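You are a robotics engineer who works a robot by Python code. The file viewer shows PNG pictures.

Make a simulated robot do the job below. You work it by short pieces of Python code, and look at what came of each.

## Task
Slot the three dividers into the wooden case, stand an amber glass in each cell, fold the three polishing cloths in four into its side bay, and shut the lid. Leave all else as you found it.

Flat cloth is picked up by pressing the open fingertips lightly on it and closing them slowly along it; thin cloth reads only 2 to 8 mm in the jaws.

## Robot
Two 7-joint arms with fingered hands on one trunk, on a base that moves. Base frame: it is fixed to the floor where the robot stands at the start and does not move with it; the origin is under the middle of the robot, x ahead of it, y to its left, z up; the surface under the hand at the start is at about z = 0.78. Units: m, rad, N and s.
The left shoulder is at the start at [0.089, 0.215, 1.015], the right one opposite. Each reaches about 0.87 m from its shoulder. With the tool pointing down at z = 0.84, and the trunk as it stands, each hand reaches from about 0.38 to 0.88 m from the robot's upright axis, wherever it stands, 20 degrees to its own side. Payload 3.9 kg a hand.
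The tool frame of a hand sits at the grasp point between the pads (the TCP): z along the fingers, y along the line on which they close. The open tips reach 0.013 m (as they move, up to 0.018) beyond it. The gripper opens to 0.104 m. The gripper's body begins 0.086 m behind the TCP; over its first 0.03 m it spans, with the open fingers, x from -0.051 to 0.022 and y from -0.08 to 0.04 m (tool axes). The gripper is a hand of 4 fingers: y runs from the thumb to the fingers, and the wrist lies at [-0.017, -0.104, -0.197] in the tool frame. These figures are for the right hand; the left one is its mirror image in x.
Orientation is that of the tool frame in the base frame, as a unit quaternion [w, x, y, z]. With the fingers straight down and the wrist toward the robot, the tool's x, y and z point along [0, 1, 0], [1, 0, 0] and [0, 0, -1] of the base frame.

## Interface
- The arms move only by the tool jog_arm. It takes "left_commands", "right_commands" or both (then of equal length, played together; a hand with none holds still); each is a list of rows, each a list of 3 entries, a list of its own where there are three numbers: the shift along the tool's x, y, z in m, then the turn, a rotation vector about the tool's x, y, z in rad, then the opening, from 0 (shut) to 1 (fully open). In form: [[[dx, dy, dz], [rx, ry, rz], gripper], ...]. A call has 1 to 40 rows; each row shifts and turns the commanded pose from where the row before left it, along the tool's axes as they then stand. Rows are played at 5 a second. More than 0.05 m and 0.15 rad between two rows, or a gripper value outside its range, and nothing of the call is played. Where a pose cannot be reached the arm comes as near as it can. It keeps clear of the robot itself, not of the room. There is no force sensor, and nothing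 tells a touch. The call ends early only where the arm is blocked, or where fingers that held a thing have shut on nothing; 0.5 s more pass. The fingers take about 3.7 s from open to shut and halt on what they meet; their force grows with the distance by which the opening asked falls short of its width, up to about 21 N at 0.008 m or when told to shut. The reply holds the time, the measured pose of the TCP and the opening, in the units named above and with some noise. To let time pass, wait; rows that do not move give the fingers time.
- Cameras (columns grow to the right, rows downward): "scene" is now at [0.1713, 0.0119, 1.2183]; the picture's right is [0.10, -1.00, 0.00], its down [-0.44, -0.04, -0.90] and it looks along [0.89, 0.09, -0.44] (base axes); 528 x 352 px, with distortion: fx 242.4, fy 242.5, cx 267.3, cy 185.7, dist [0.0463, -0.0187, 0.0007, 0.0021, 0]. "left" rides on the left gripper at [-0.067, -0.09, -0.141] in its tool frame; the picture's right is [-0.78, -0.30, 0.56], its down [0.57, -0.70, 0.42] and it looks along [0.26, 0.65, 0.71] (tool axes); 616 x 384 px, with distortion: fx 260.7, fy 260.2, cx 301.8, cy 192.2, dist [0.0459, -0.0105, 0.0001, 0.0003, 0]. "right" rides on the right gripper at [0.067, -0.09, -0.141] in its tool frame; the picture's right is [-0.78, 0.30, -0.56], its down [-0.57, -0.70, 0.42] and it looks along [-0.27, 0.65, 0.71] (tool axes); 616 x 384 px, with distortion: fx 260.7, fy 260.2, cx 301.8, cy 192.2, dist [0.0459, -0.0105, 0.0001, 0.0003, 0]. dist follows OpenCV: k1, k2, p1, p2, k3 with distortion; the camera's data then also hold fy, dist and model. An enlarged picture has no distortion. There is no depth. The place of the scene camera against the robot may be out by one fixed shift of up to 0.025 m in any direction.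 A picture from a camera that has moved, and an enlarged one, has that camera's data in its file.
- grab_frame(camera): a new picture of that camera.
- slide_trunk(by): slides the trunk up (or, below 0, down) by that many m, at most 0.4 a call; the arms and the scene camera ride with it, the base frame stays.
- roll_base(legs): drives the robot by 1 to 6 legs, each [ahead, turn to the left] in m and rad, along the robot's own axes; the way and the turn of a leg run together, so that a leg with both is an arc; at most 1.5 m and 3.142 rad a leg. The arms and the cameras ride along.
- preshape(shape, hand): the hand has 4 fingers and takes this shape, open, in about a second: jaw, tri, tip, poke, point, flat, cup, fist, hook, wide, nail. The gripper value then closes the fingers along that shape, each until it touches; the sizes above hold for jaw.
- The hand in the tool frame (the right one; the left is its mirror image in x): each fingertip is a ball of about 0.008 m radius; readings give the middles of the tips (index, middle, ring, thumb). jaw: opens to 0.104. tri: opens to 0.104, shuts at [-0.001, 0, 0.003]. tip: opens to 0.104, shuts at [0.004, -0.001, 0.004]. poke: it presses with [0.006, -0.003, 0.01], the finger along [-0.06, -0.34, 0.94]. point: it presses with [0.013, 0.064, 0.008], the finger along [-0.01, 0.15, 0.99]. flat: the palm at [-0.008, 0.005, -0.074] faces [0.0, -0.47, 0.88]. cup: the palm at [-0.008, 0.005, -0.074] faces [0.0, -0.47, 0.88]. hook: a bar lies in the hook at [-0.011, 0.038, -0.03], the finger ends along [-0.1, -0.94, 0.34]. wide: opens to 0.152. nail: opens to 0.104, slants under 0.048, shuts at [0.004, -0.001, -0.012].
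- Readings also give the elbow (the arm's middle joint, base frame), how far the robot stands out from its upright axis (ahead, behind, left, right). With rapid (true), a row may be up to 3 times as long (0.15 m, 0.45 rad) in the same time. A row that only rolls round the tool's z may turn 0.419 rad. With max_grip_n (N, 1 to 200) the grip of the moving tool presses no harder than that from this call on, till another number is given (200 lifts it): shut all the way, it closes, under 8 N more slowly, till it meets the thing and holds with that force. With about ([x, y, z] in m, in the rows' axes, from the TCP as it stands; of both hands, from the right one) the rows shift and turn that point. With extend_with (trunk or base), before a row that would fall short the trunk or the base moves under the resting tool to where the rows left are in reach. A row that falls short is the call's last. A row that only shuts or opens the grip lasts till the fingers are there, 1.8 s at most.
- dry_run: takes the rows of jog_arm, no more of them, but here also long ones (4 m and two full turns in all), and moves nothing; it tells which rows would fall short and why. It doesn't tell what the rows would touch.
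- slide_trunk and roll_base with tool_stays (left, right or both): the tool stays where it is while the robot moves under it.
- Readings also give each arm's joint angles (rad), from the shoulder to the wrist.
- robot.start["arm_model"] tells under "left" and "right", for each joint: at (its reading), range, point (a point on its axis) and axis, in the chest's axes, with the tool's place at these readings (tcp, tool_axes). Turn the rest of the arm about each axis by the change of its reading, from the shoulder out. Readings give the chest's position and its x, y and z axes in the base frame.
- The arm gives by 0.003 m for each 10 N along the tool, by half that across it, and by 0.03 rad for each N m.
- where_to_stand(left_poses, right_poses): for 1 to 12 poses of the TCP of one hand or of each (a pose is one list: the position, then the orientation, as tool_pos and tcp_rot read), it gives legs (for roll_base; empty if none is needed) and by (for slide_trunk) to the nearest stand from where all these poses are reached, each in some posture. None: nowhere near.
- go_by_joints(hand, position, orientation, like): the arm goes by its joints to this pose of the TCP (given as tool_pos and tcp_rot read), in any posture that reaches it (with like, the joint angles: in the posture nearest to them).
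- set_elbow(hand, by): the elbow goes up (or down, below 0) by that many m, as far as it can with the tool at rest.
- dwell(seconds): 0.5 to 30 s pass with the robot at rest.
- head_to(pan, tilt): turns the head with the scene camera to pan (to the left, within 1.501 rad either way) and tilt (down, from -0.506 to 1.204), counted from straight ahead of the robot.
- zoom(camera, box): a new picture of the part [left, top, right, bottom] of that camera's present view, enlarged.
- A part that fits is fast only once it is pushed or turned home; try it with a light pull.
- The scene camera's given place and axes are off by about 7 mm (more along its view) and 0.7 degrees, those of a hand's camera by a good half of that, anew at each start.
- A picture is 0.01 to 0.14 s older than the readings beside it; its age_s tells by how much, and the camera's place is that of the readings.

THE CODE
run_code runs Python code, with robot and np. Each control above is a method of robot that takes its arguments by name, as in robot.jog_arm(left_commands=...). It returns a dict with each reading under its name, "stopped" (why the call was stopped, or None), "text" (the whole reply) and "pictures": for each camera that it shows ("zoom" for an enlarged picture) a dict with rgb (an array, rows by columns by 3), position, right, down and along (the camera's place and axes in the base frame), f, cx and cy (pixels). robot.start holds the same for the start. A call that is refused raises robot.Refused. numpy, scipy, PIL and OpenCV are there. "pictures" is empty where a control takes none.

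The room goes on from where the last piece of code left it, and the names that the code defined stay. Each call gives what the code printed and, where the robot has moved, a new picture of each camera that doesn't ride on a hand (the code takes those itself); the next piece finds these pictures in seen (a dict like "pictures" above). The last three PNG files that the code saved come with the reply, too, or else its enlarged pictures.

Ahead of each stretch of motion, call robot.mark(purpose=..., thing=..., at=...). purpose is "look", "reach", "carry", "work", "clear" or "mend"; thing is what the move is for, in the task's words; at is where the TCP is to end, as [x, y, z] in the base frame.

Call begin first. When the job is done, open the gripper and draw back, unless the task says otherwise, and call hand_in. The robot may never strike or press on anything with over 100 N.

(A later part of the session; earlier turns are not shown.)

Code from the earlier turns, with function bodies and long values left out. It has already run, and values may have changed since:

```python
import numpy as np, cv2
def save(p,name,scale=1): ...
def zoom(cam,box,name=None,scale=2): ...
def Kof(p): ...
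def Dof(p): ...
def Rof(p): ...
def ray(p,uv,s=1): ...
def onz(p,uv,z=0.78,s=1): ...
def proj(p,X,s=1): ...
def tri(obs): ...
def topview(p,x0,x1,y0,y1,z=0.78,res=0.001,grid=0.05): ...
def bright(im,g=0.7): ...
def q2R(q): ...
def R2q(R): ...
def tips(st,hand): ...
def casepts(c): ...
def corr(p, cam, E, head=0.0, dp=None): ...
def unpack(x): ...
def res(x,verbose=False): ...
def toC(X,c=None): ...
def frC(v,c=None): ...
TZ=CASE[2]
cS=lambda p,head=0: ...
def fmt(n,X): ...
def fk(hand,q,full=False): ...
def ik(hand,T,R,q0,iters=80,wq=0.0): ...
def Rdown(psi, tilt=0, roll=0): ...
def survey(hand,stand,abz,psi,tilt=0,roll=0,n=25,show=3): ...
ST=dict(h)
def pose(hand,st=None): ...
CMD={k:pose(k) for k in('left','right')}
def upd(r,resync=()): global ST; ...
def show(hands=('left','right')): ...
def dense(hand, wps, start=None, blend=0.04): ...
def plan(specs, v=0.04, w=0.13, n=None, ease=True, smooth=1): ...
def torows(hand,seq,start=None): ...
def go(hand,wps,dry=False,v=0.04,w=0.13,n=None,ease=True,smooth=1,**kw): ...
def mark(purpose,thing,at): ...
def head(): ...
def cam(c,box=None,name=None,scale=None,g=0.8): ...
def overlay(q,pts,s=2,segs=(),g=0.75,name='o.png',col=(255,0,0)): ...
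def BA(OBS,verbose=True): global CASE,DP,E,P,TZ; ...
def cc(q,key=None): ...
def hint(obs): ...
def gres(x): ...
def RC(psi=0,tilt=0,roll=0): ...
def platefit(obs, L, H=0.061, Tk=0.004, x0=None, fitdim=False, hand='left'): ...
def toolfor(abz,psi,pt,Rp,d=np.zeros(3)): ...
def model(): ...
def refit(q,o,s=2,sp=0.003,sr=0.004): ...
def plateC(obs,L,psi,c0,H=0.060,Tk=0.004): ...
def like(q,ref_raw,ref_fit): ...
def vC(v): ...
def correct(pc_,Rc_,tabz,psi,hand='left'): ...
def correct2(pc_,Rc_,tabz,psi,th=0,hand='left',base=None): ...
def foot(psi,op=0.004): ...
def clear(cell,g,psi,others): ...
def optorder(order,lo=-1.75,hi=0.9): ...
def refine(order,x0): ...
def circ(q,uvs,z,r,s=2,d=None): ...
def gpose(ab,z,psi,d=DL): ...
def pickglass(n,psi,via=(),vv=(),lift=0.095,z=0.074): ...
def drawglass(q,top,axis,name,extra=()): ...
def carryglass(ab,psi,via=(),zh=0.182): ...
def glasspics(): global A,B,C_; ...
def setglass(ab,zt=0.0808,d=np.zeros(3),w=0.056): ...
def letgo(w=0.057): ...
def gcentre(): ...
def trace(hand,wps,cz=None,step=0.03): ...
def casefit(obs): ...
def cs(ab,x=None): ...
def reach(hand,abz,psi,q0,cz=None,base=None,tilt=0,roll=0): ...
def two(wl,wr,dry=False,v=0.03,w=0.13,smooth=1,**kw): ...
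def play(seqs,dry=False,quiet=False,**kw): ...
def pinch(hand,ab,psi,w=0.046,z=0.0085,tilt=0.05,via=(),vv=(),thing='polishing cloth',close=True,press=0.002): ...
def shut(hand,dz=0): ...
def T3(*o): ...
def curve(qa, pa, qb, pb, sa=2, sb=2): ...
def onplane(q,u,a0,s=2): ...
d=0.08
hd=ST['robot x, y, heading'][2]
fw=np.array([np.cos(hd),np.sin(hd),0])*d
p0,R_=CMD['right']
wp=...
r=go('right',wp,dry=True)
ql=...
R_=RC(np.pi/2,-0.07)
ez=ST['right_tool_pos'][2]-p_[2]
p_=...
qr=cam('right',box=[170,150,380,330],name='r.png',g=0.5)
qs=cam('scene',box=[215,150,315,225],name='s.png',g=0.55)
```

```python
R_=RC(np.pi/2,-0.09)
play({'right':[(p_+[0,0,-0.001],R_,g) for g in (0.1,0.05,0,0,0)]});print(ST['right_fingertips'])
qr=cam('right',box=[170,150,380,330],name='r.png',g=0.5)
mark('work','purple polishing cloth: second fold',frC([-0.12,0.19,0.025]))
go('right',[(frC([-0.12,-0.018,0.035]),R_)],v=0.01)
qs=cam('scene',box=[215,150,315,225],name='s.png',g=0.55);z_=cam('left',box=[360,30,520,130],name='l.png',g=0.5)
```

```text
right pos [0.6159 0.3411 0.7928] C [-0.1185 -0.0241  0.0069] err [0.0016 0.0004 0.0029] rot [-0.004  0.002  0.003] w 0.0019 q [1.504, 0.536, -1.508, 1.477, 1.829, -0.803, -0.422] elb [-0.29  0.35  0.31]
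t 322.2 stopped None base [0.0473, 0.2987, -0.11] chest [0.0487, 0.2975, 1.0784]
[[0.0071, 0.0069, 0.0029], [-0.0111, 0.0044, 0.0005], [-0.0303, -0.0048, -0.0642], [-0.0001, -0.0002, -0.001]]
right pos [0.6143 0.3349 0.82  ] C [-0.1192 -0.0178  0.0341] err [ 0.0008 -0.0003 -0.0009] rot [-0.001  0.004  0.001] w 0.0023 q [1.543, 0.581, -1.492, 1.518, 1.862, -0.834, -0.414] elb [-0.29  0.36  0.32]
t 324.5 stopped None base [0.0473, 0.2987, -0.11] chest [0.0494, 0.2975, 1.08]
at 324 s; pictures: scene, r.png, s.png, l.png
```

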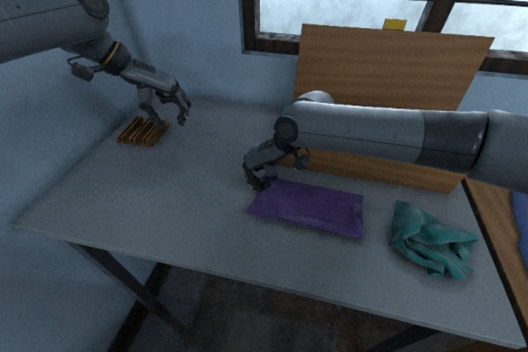

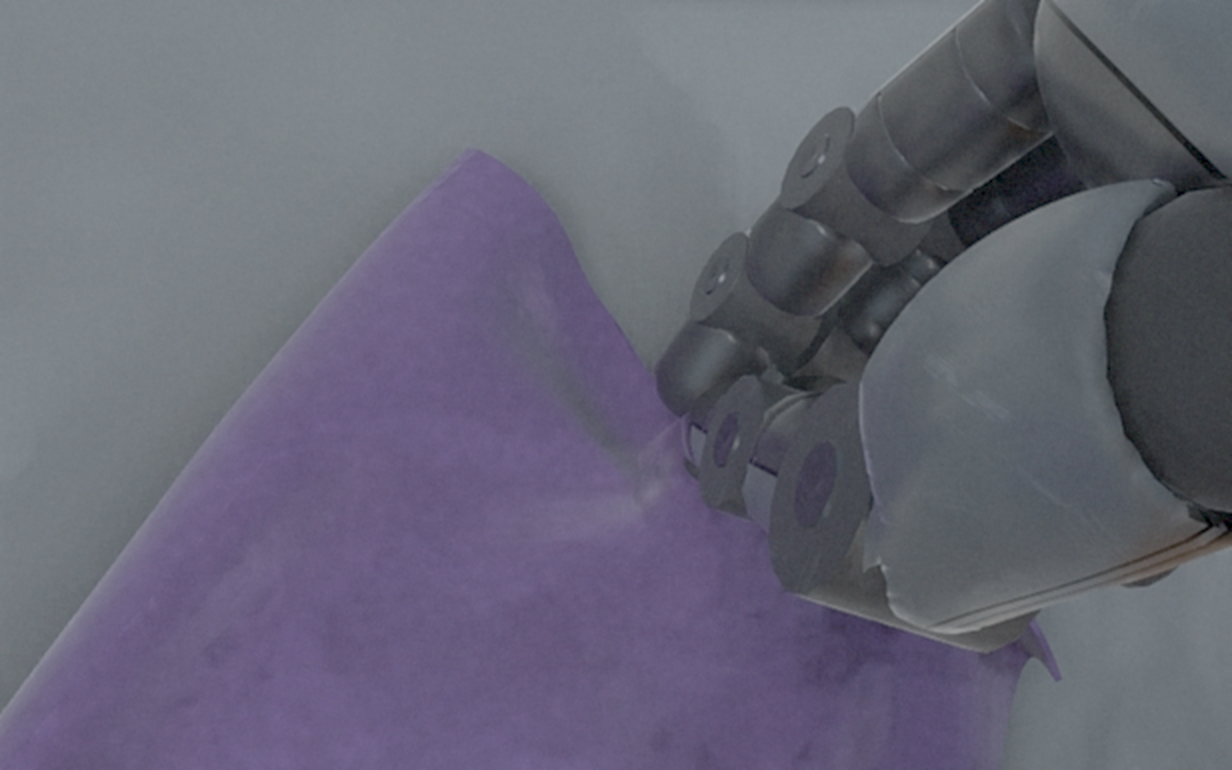

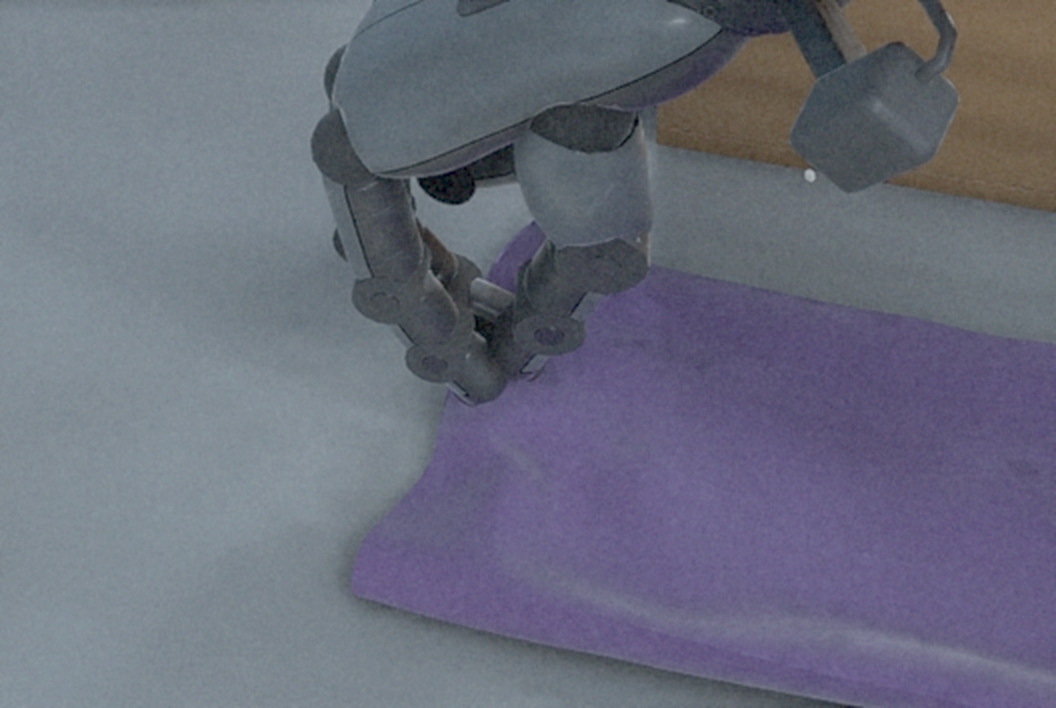

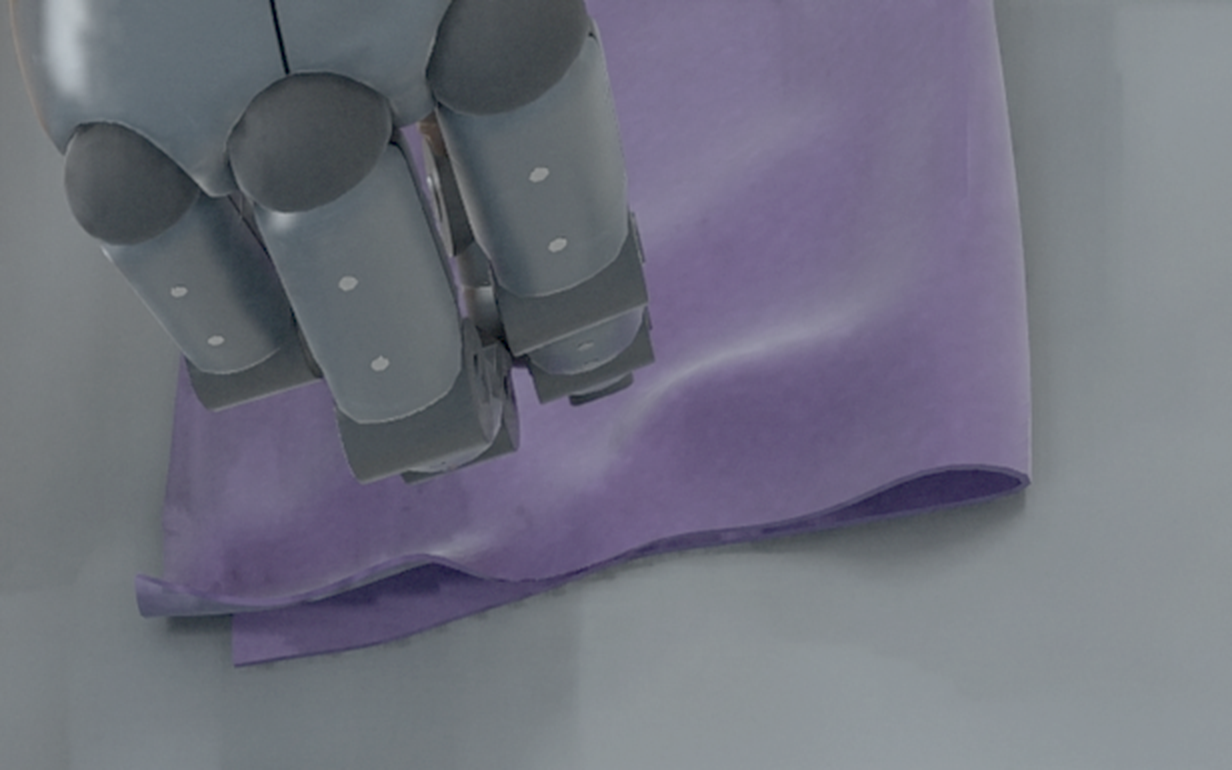

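```python
R_=RC(np.pi/2,-0.01);p_=frC([-0.121,0.094,0.0052])
mark('mend','purple polishing cloth: pinch the middle of the strip',p_)
go('right',[(frC([-0.121,0.03,0.045]),RC(np.pi/2,-0.05),0.25),(p_+[0,0,0.035],R_,0.48),(p_+[0,0,0.02],R_,0.5)],v=[0.025,0.025,0.012])
qs=cam('scene',box=[230,150,400,260],name='s.png',g=0.55);qr=cam('right',name='r.png',g=0.55)
print(toC(tips(ST,'right')).round(4))
```

```text
right pos [0.5974 0.2245 0.8101] C [-0.1202  0.0939  0.0242] err [ 0.0008 -0.     -0.001 ] rot [ 0.002  0.001 -0.001] w 0.0513 q [1.403, 0.92, -1.438, 1.742, 1.937, -0.808, -0.618] elb [-0.32  0.46  0.32]
t 327.2 stopped None base [0.0473, 0.2987, -0.11] chest [0.0495, 0.2973, 1.0783]
[[-0.13    0.06    0.0199]
 [-0.1097  0.0604  0.0197]
 [-0.0896  0.1002  0.0786]
 [-0.1199  0.1287  0.0216]]
at 327 s; pictures: scene, s.png, r.png
```

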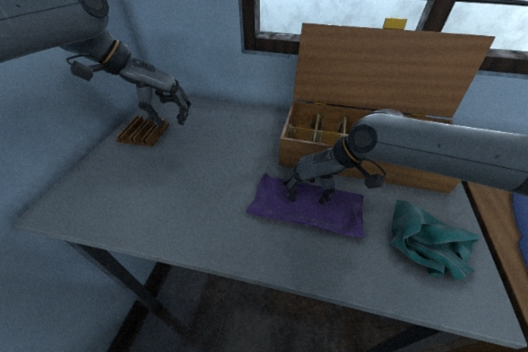

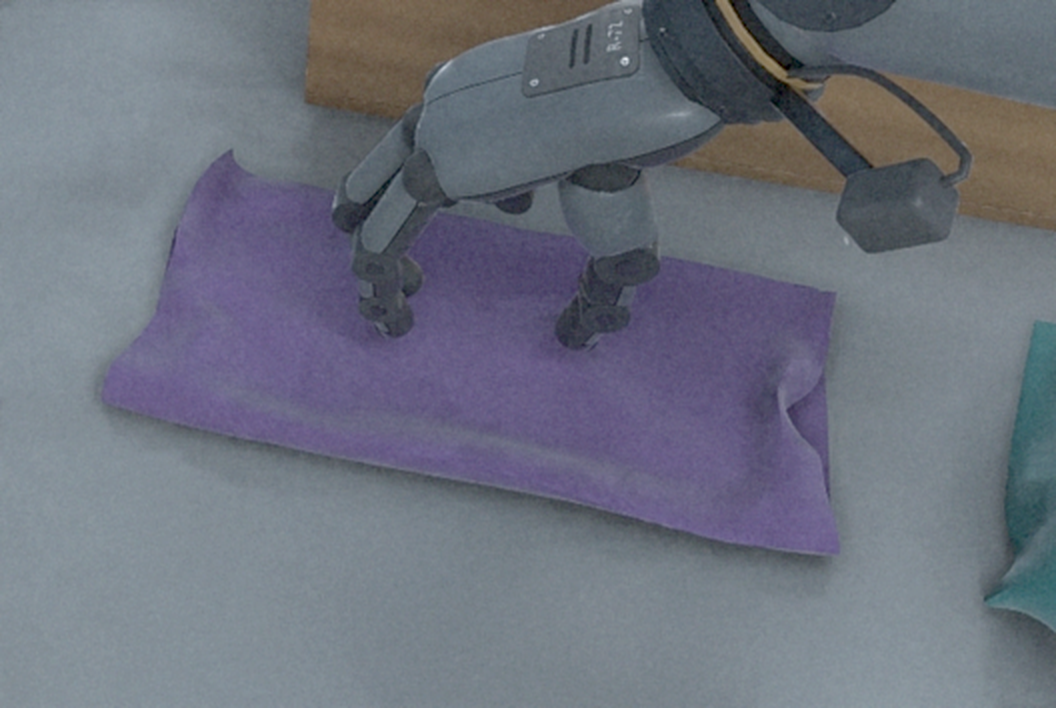

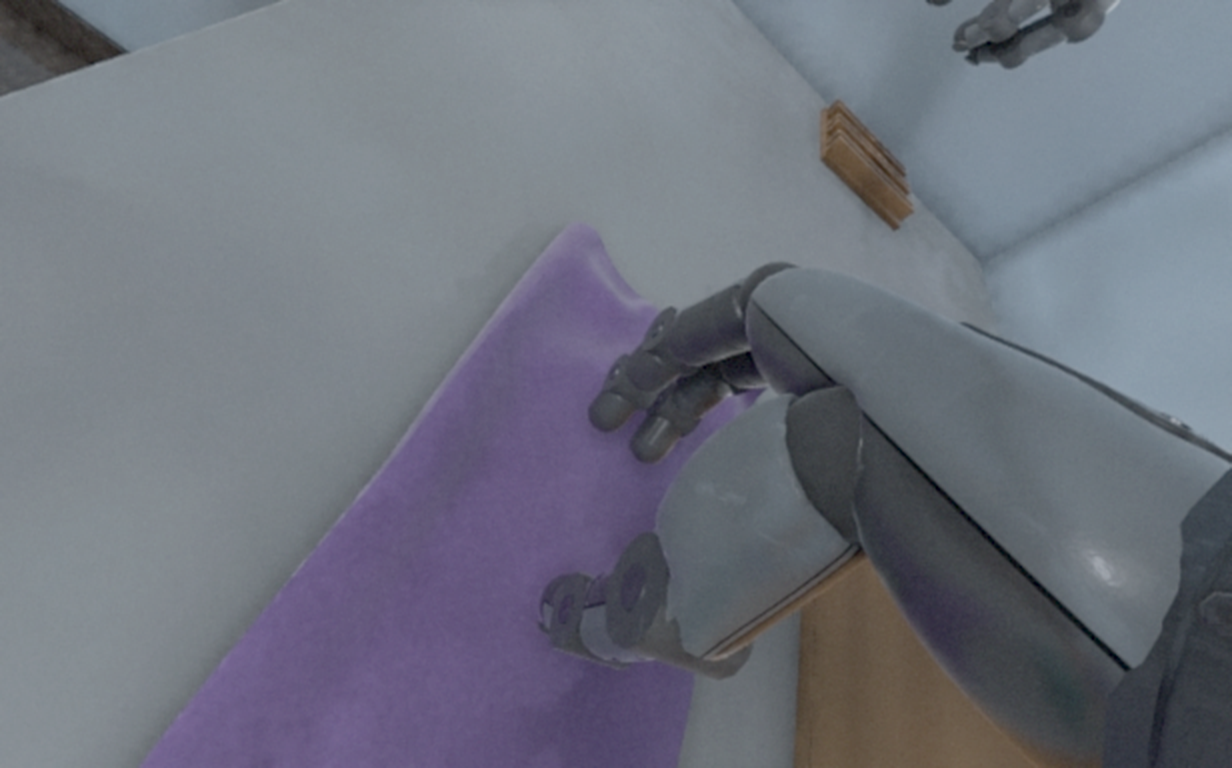

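```python
cs_=[toC(onz(qs,uv,TZ+h,2)) for uv,h in [((104,400),0.005),((175,235),0.002),((838,553),0.003),((835,293),0.004),((520,228),0.004),((480,482),0.004)]]
print(np.round(cs_,4))
R_=RC(np.pi/2,0.01);p_=frC([-0.122,0.0945,0.0062])
go('right',[(p_+[0,0,0.007],R_,0.5),(p_,)],v=[0.008,0.003],smooth=0)
print(toC(tips(ST,'right')).round(4))
gs=[0.46,0.42,0.38,0.34,0.30,0.26]
play({'right':[(p_+[0,0,-0.001*i/5],R_,g) for i,g in enumerate(gs)]})
print(toC(tips(ST,'right')).round(4))
qs=cam('scene',box=[230,150,400,260],name='s.png',g=0.55);qr=cam('right',name='r.png',g=0.55)
```

```text
[[-0.1821 -0.0433  0.005 ]
 [-0.0914 -0.0385  0.002 ]
 [-0.1848  0.23    0.003 ]
 [-0.0615  0.2325  0.004 ]
 [-0.0555  0.1032  0.004 ]
 [-0.1851  0.1016  0.004 ]]
right pos [0.5971 0.2239 0.7939] C [-0.1204  0.0945  0.008 ] err [ 0.0015 -0.0003  0.0018] rot [ 0.004  0.    -0.001] w 0.0513 q [1.381, 0.913, -1.457, 1.73, 1.946, -0.766, -0.653] elb [-0.32  0.46  0.31]
t 328.7 stopped None base [0.0473, 0.2987, -0.11] chest [0.049, 0.2973, 1.0782]
[[-0.1302  0.0605  0.0043]
 [-0.1093  0.0614  0.004 ]
 [-0.0898  0.1019  0.0623]
 [-0.1201  0.1293  0.0047]]
right pos [0.5968 0.224  0.7931] C [-0.1208  0.0945  0.0072] err [ 0.0012 -0.0002  0.002 ] rot [0.002 0.001 0.001] w 0.0224 q [1.379, 0.913, -1.457, 1.731, 1.944, -0.764, -0.653] elb [-0.32  0.46  0.31]
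t 330.9 stopped None base [0.0473, 0.2987, -0.11] chest [0.049, 0.2973, 1.0781]
[[-0.129   0.0779  0.0049]
 [-0.1098  0.0772  0.0051]
 [-0.0907  0.1024  0.0659]
 [-0.1216  0.1085  0.0064]]
at 331 s; pictures: scene, s.png, r.png
```

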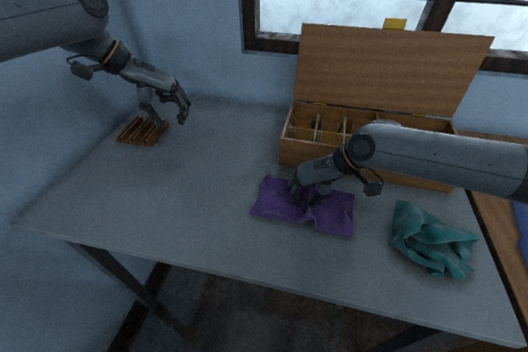

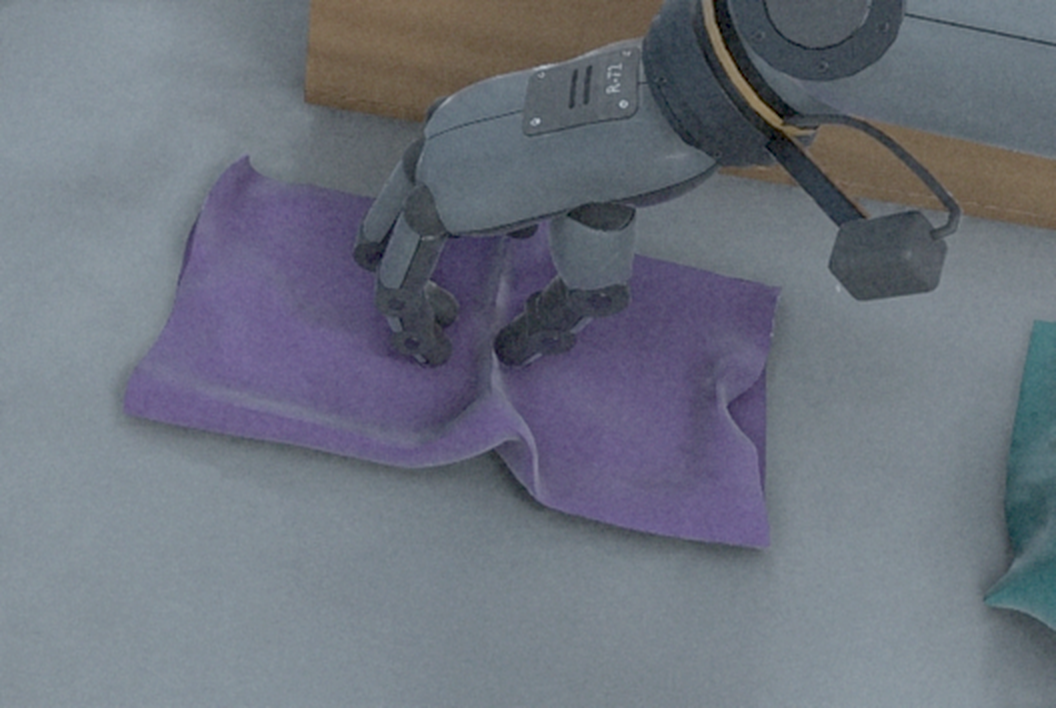

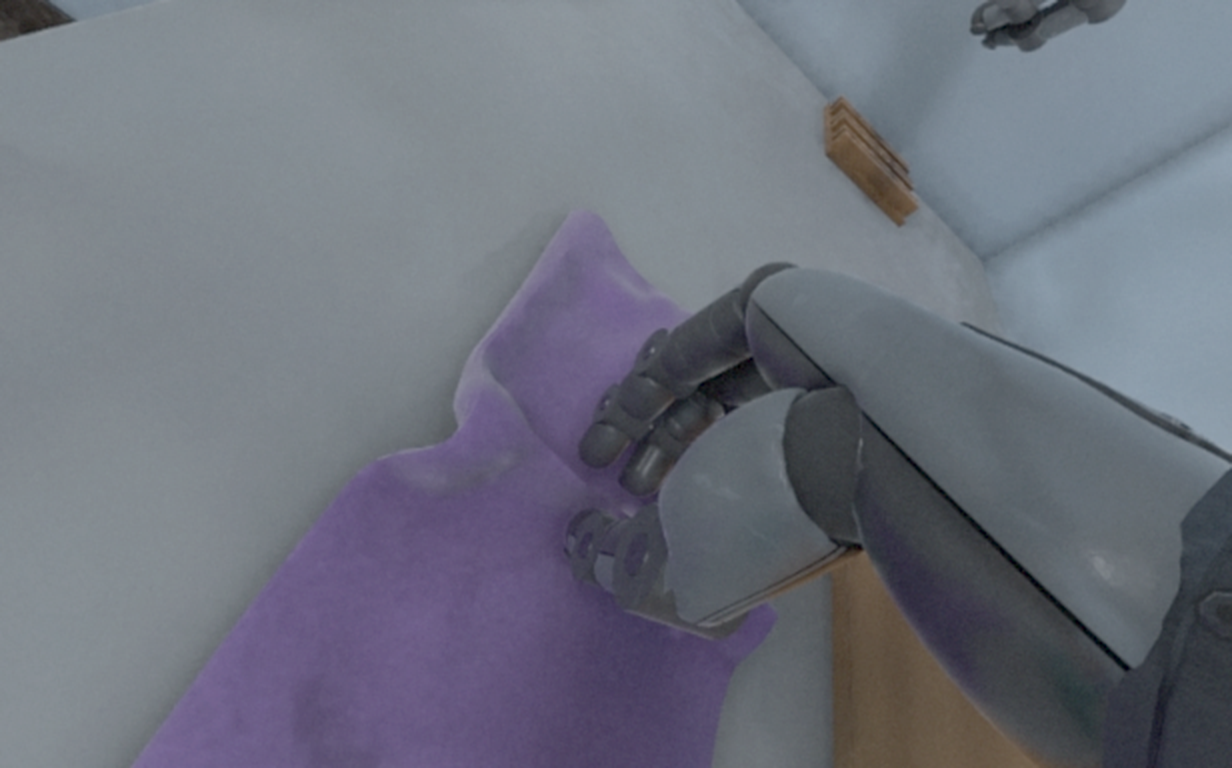

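```python
pz=p_+[0,0,-0.002]
play({'right':[(pz,R_,g) for g in (0.22,0.18,0.14,0.10,0.06,0,0,0)]});print(ST['right_fingertips'])
qr=cam('right',box=[170,150,400,330],name='r.png',g=0.5)
mark('work','purple polishing cloth: lift by the middle so it folds in four',frC([-0.122,0.095,0.18]))
go('right',[(frC([-0.122,0.095,0.045]),R_)],v=0.01)
qs=cam('scene',box=[230,150,400,260],name='s.png',g=0.55);ql=cam('left',box=[330,0,560,130],name='l.png',g=0.5)
```

```text
right pos [0.5969 0.2248 0.7933] C [-0.1208  0.0937  0.0074] err [0.0013 0.0006 0.0032] rot [-0.004  0.001 -0.001] w 0.008 q [1.375, 0.911, -1.452, 1.728, 1.946, -0.764, -0.656] elb [-0.32  0.46  0.31]
t 333.2 stopped None base [0.0473, 0.2987, -0.11] chest [0.0485, 0.2974, 1.0781]
[[0.0087, 0.0122, 0.0038], [-0.0109, 0.0118, 0.0032], [-0.0299, -0.0046, -0.0634], [0.0018, -0.0047, 0.0007]]
right pos [0.5959 0.2238 0.8304] C [-0.1216  0.0948  0.0445] err [ 0.0004  0.0001 -0.0005] rot [ 0.002  0.003 -0.001] w 0.0072 q [1.415, 0.951, -1.408, 1.766, 1.969, -0.824, -0.62] elb [-0.33  0.46  0.32]
t 334.7 stopped None base [0.0473, 0.2987, -0.11] chest [0.0493, 0.2973, 1.0781]
at 335 s; pictures: scene, r.png, s.png, l.png
```

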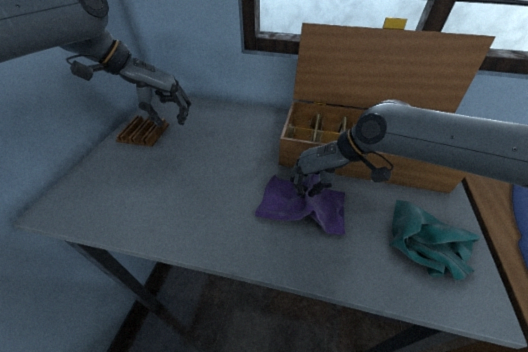

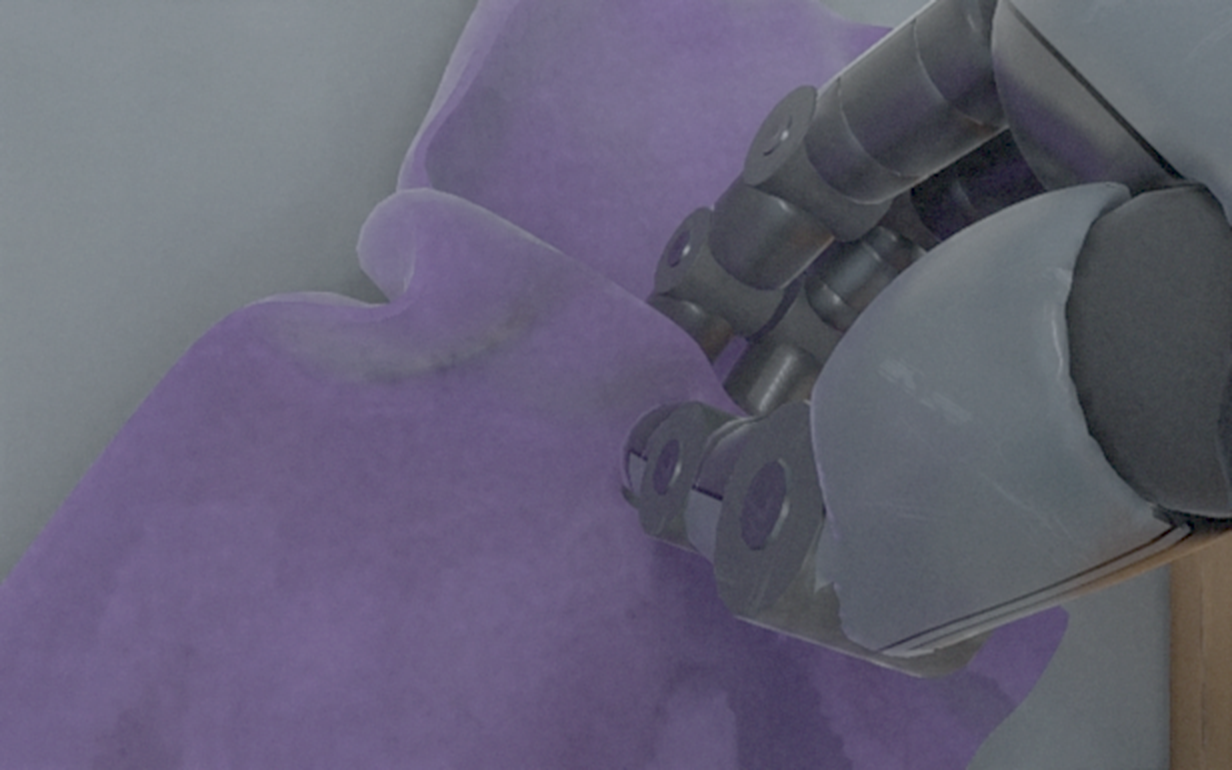

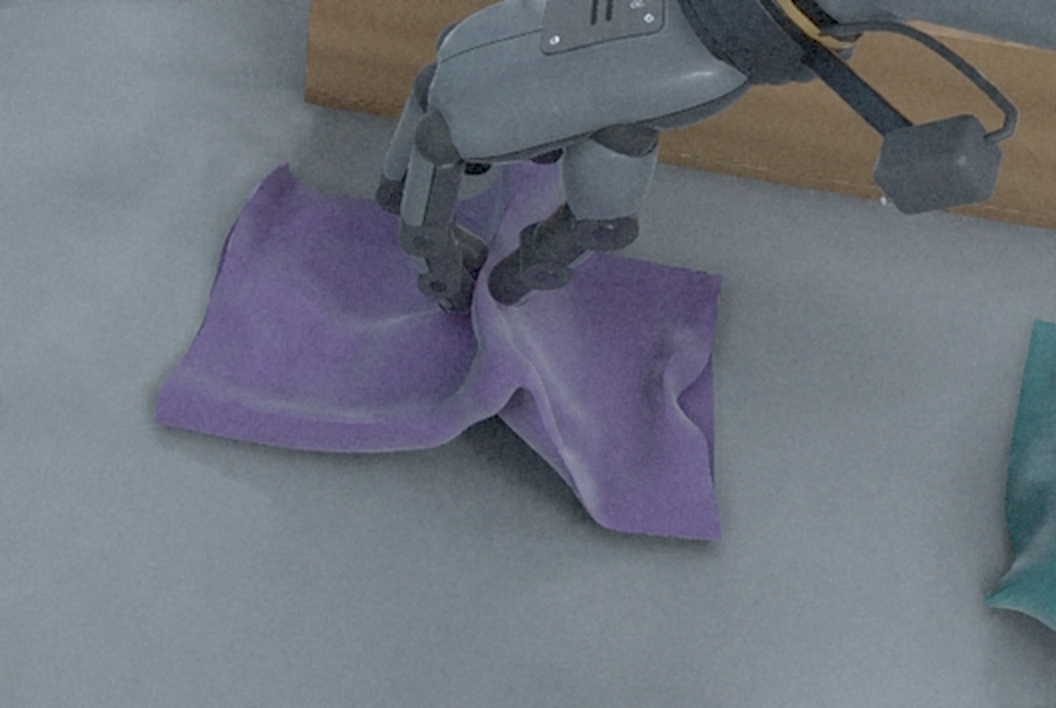

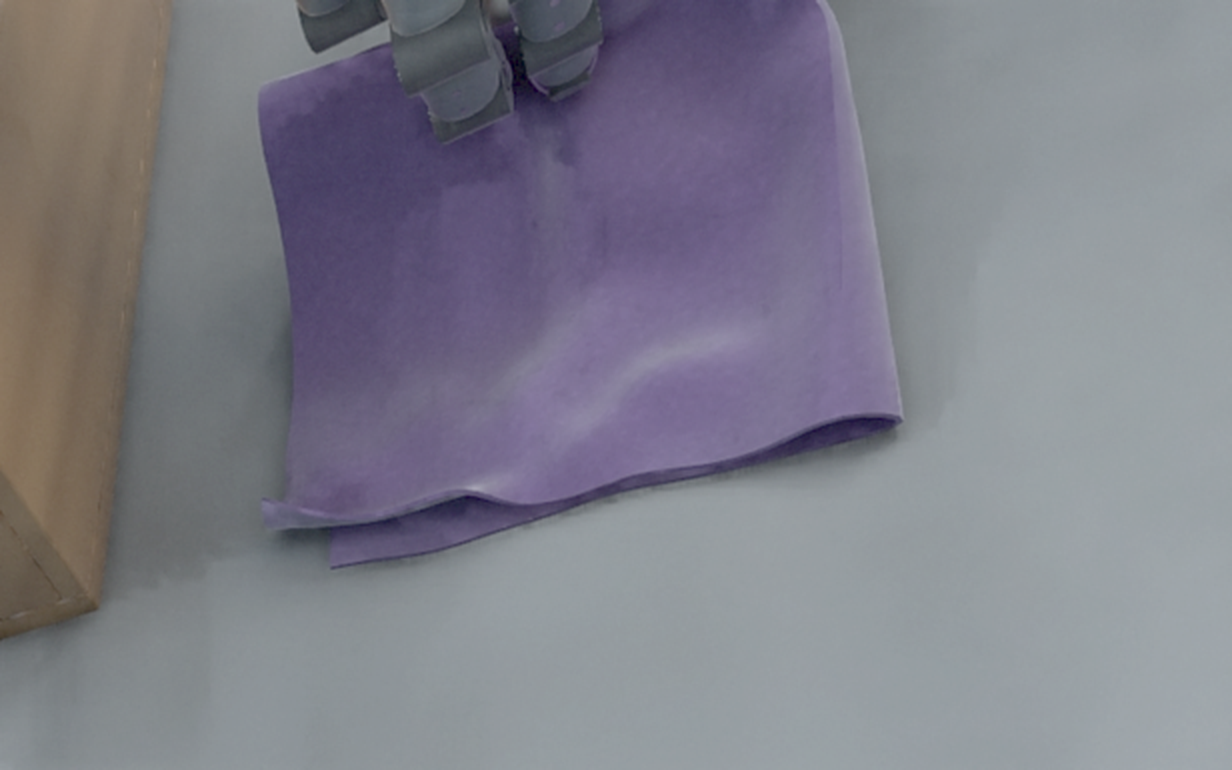

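```python
go('right',[(frC([-0.122,0.095,0.13]),R_),(frC([-0.118,0.11,0.18]),RC(1.45,0))],v=0.018)
qs=cam('scene',box=[250,90,400,220],name='s.png',g=0.55);ql=cam('left',box=[300,0,530,130],name='l.png',g=0.5);qr=cam('right',name='r.png',g=0.55)
```

```text
right pos [0.5987 0.2086 0.9654] C [-0.1167  0.1095  0.1795] err [ 0.0014  0.0003 -0.0005] rot [-0.002  0.002 -0.005] w 0.0072 q [1.609, 1.086, -1.316, 1.813, 2.079, -0.977, -0.44] elb [-0.35  0.48  0.38]
t 337.1 stopped None base [0.0473, 0.2987, -0.11] chest [0.0492, 0.2973, 1.0783]
at 339 s; pictures: scene, s.png, l.png, r.png
```

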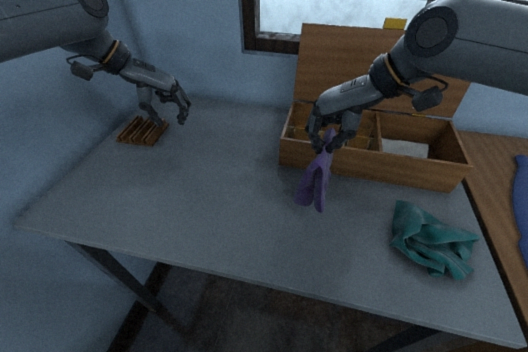

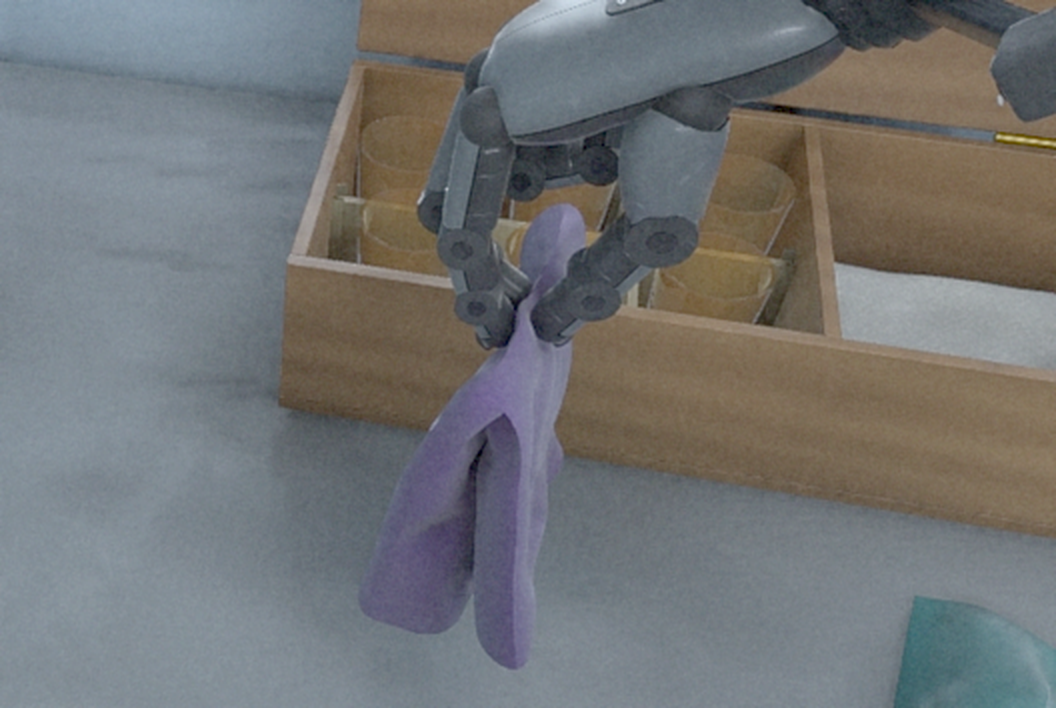

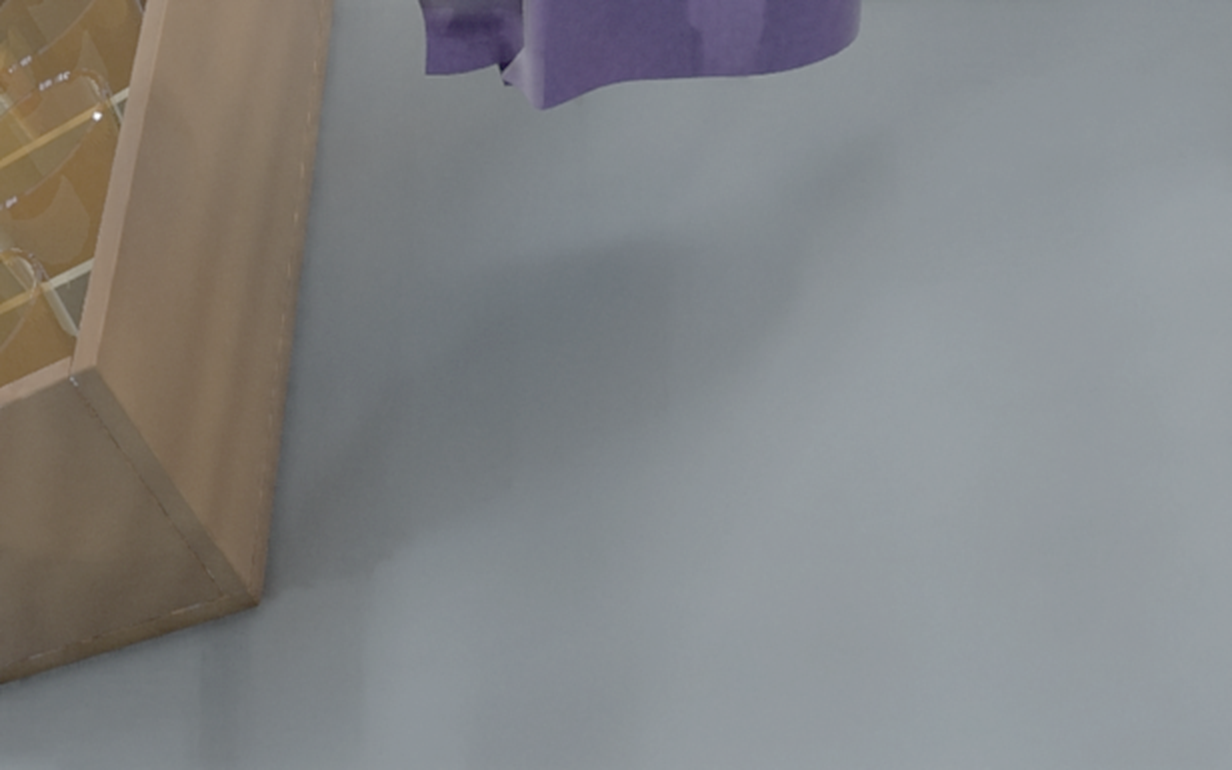

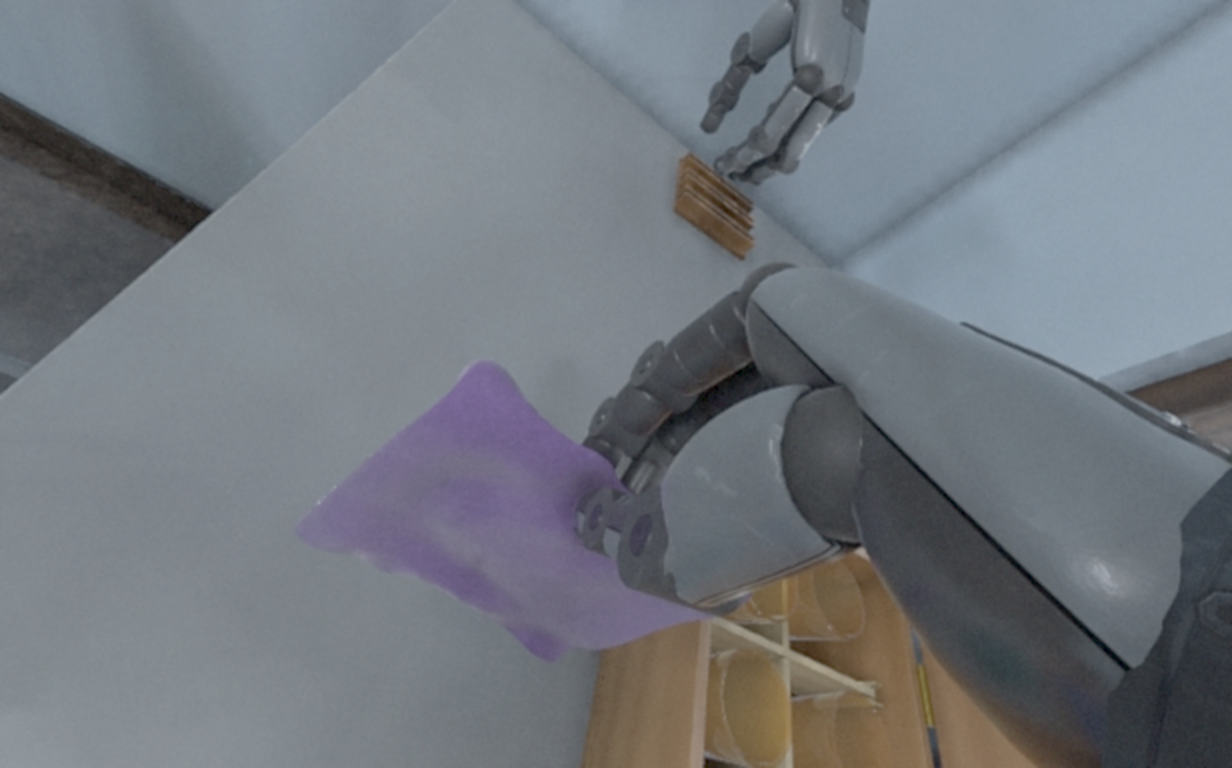

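```python
bb=0.347
wp=[(frC([-0.10,0.22,0.19]),RC(0.7,0.03)),(frC([-0.065,0.32,0.19]),RC(0.1,0.08)),(frC([-0.03,bb,0.182]),RC(0,0.1)),(frC([0.025,bb,0.162]),RC(0,0.12)),(frC([0.058,bb,0.13]),RC(0,0.15))]
r=go('right',wp,dry=True)
if 'every row' in r['text']:
    mark('carry','purple polishing cloth, to the side bay',frC([0.14,bb,0.047]))
    go('right',wp,v=[0.03,0.03,0.02,0.016,0.014],w=0.12)
    qr=cam('right',name='r.png',g=0.6);qs=cam('scene',box=[340,60,500,200],name='s.png',g=0.6)
```

```text
dry 16 every row is in reach
right fingertips at the last pose, as now bent (base frame): [[0.752, -0.045, 0.913], [0.749, -0.064, 0.913], [0.72, -0.079, 0.977], [0.734, -0.051, 0.913]]
right pos [ 0.7397 -0.0508  0.9148] C [0.0598 0.3462 0.1289] err [ 0.0019  0.0006 -0.0011] rot [ 0.004 -0.002 -0.002] w 0.0053 q [1.515, 1.267, -1.639, 1.677, 1.03, -0.75, 1.11] elb [-0.38  0.52  0.37]
t 343.9 stopped None base [0.0473, 0.2987, -0.11] chest [0.0496, 0.2972, 1.0791]
at 344 s; pictures: scene, r.png, s.png
```

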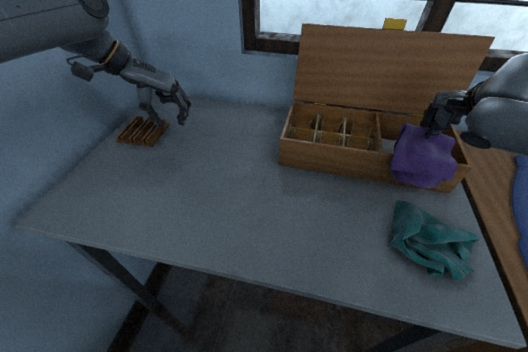

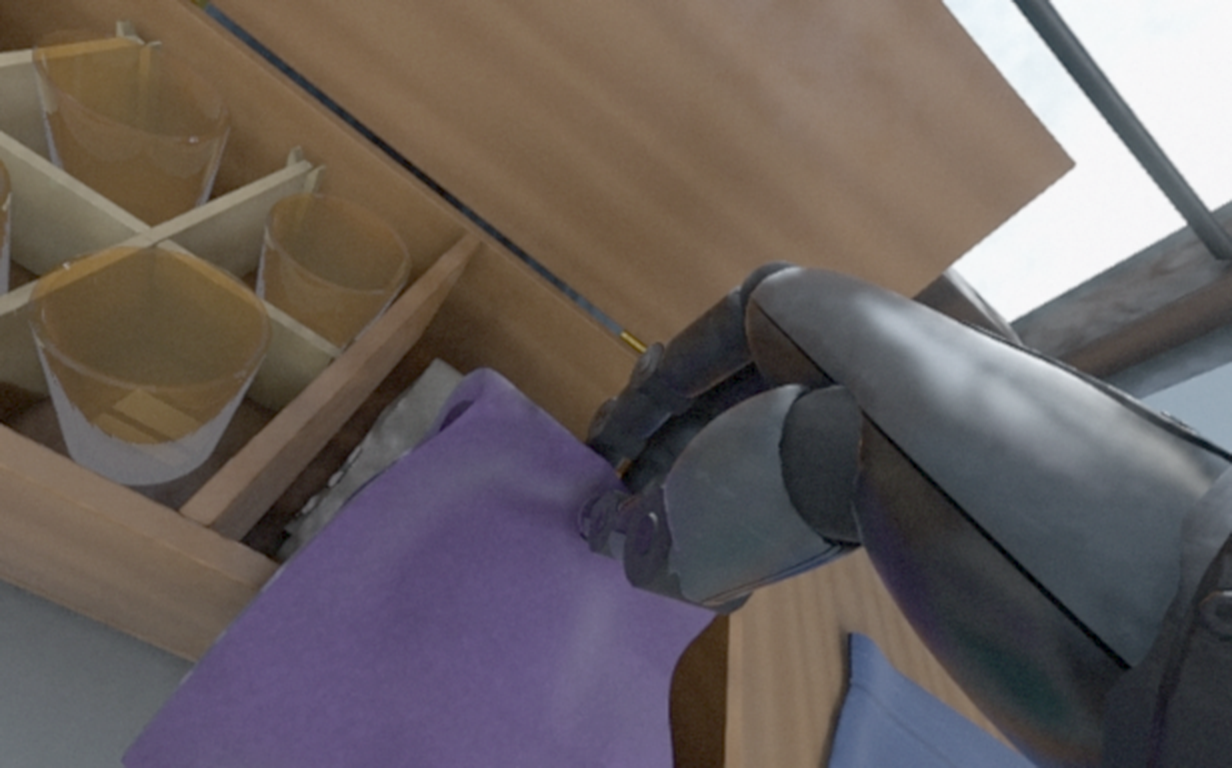

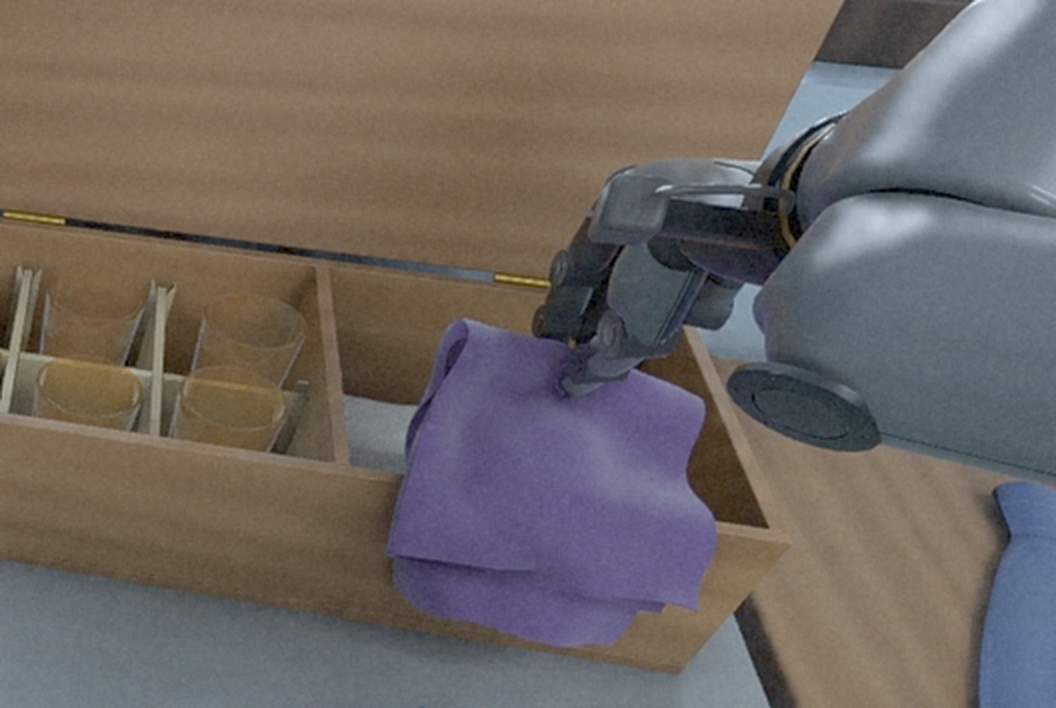

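```python
wp=[(frC([0.088,bb,0.098]),RC(0,0.18)),(frC([0.116,bb,0.068]),RC(0,0.22)),(frC([0.136,bb,0.052]),RC(0,0.22)),(frC([0.146,bb,0.048]),RC(0,0.22))]
r=go('right',wp,dry=True)
if 'every row' in r['text']:
    go('right',wp,v=[0.016,0.016,0.012,0.008])
    qr=cam('right',name='r.png',g=0.6);qs=cam('scene',box=[340,60,500,200],name='s.png',g=0.6)
```

```text
dry 5 every row is in reach
right fingertips at the last pose, as now bent (base frame): [[0.839, -0.058, 0.831], [0.836, -0.076, 0.831], [0.803, -0.091, 0.894], [0.82, -0.065, 0.83]]
right pos [ 0.8258 -0.0636  0.832 ] C [0.1468 0.3466 0.0461] err [ 0.0009  0.0003 -0.0019] rot [ 0.001  0.002 -0.003] w 0.0053 q [1.381, 0.923, -1.676, 1.164, 0.963, -0.511, 1.094] elb [-0.32  0.46  0.3 ]
t 346.6 stopped None base [0.0473, 0.2987, -0.11] chest [0.0496, 0.2971, 1.079]
at 347 s; pictures: scene, r.png, s.png
```

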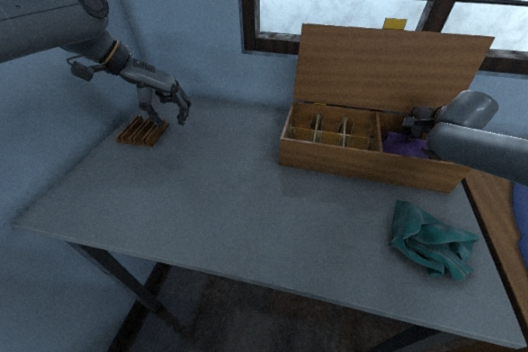

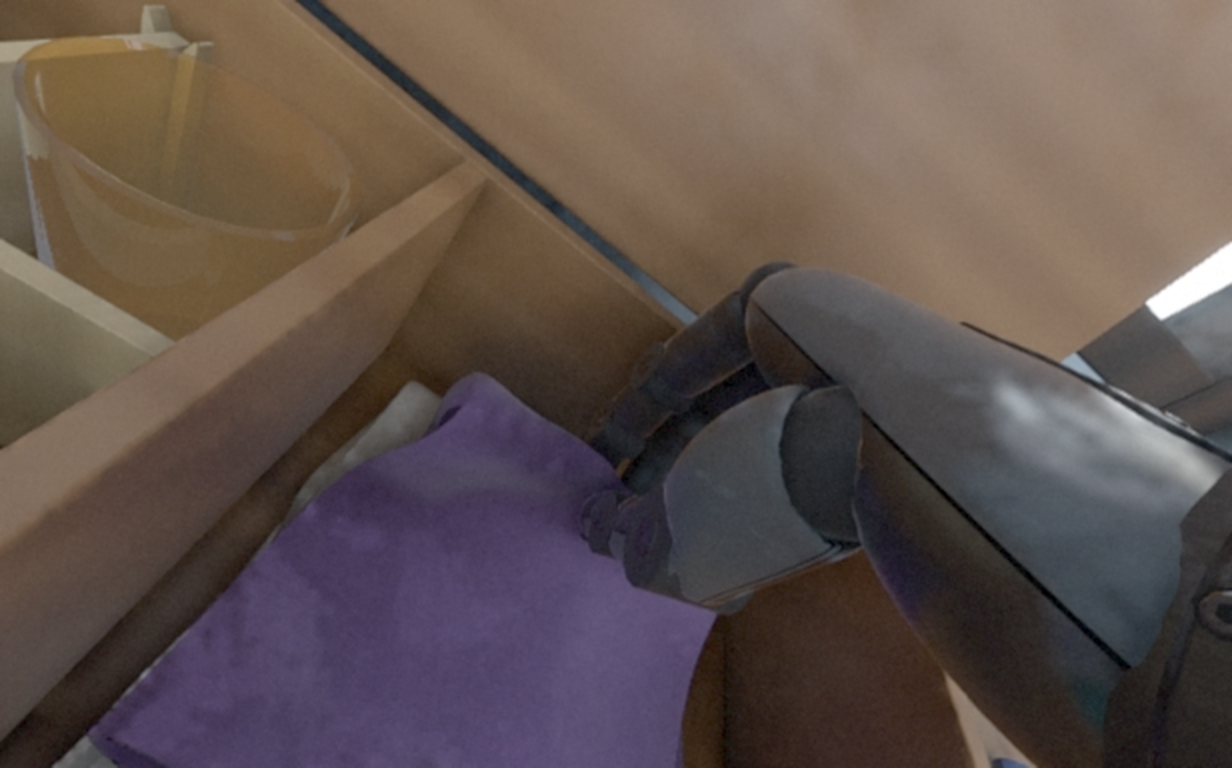

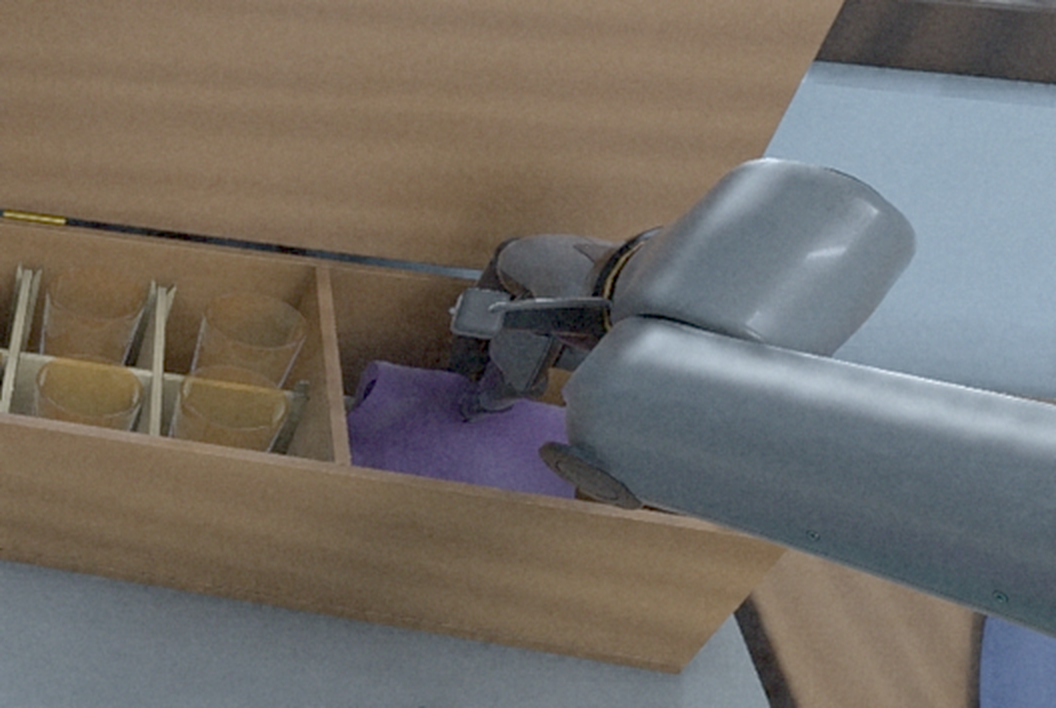

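```python
wp=[(frC([0.145,bb,0.048]),RC(0,0.22),0.12),(frC([0.143,bb,0.05]),RC(0,0.22),0.22),(frC([0.143,bb,0.088]),RC(0,0.18),0.22),(frC([0.118,bb,0.15]),RC(0.1,0.05),0.28),(frC([0.075,bb-0.01,0.19]),RC(0.2,0.0),0.3)]
r=go('right',wp,dry=True)
if 'every row' in r['text']:
    mark('clear','purple polishing cloth',wp[-1][0])
    go('right',wp,v=[0.003,0.003,0.02,0.035,0.035],smooth=0)
    qr=cam('right',box=[110,180,400,384],name='r.png',g=0.6);qs=cam('scene',box=[375,190,495,295],name='s.png',g=0.55)
```

```text
dry 8 every row is in reach
right fingertips at the last pose, as now bent (base frame): [[0.768, -0.035, 0.97], [0.77, -0.054, 0.97], [0.754, -0.074, 1.038], [0.752, -0.046, 0.973]]
right pos [ 0.7577 -0.0436  0.9742] C [0.0766 0.3365 0.1883] err [ 0.0016  0.0003 -0.0017] rot [ 0.001 -0.001  0.001] w 0.0315 q [1.648, 1.141, -1.562, 1.393, 1.573, -0.899, 0.494] elb [-0.36  0.49  0.39]
t 349.2 stopped None base [0.0473, 0.2987, -0.11] chest [0.0494, 0.2974, 1.0781]
at 349 s; pictures: scene, r.png, s.png
```

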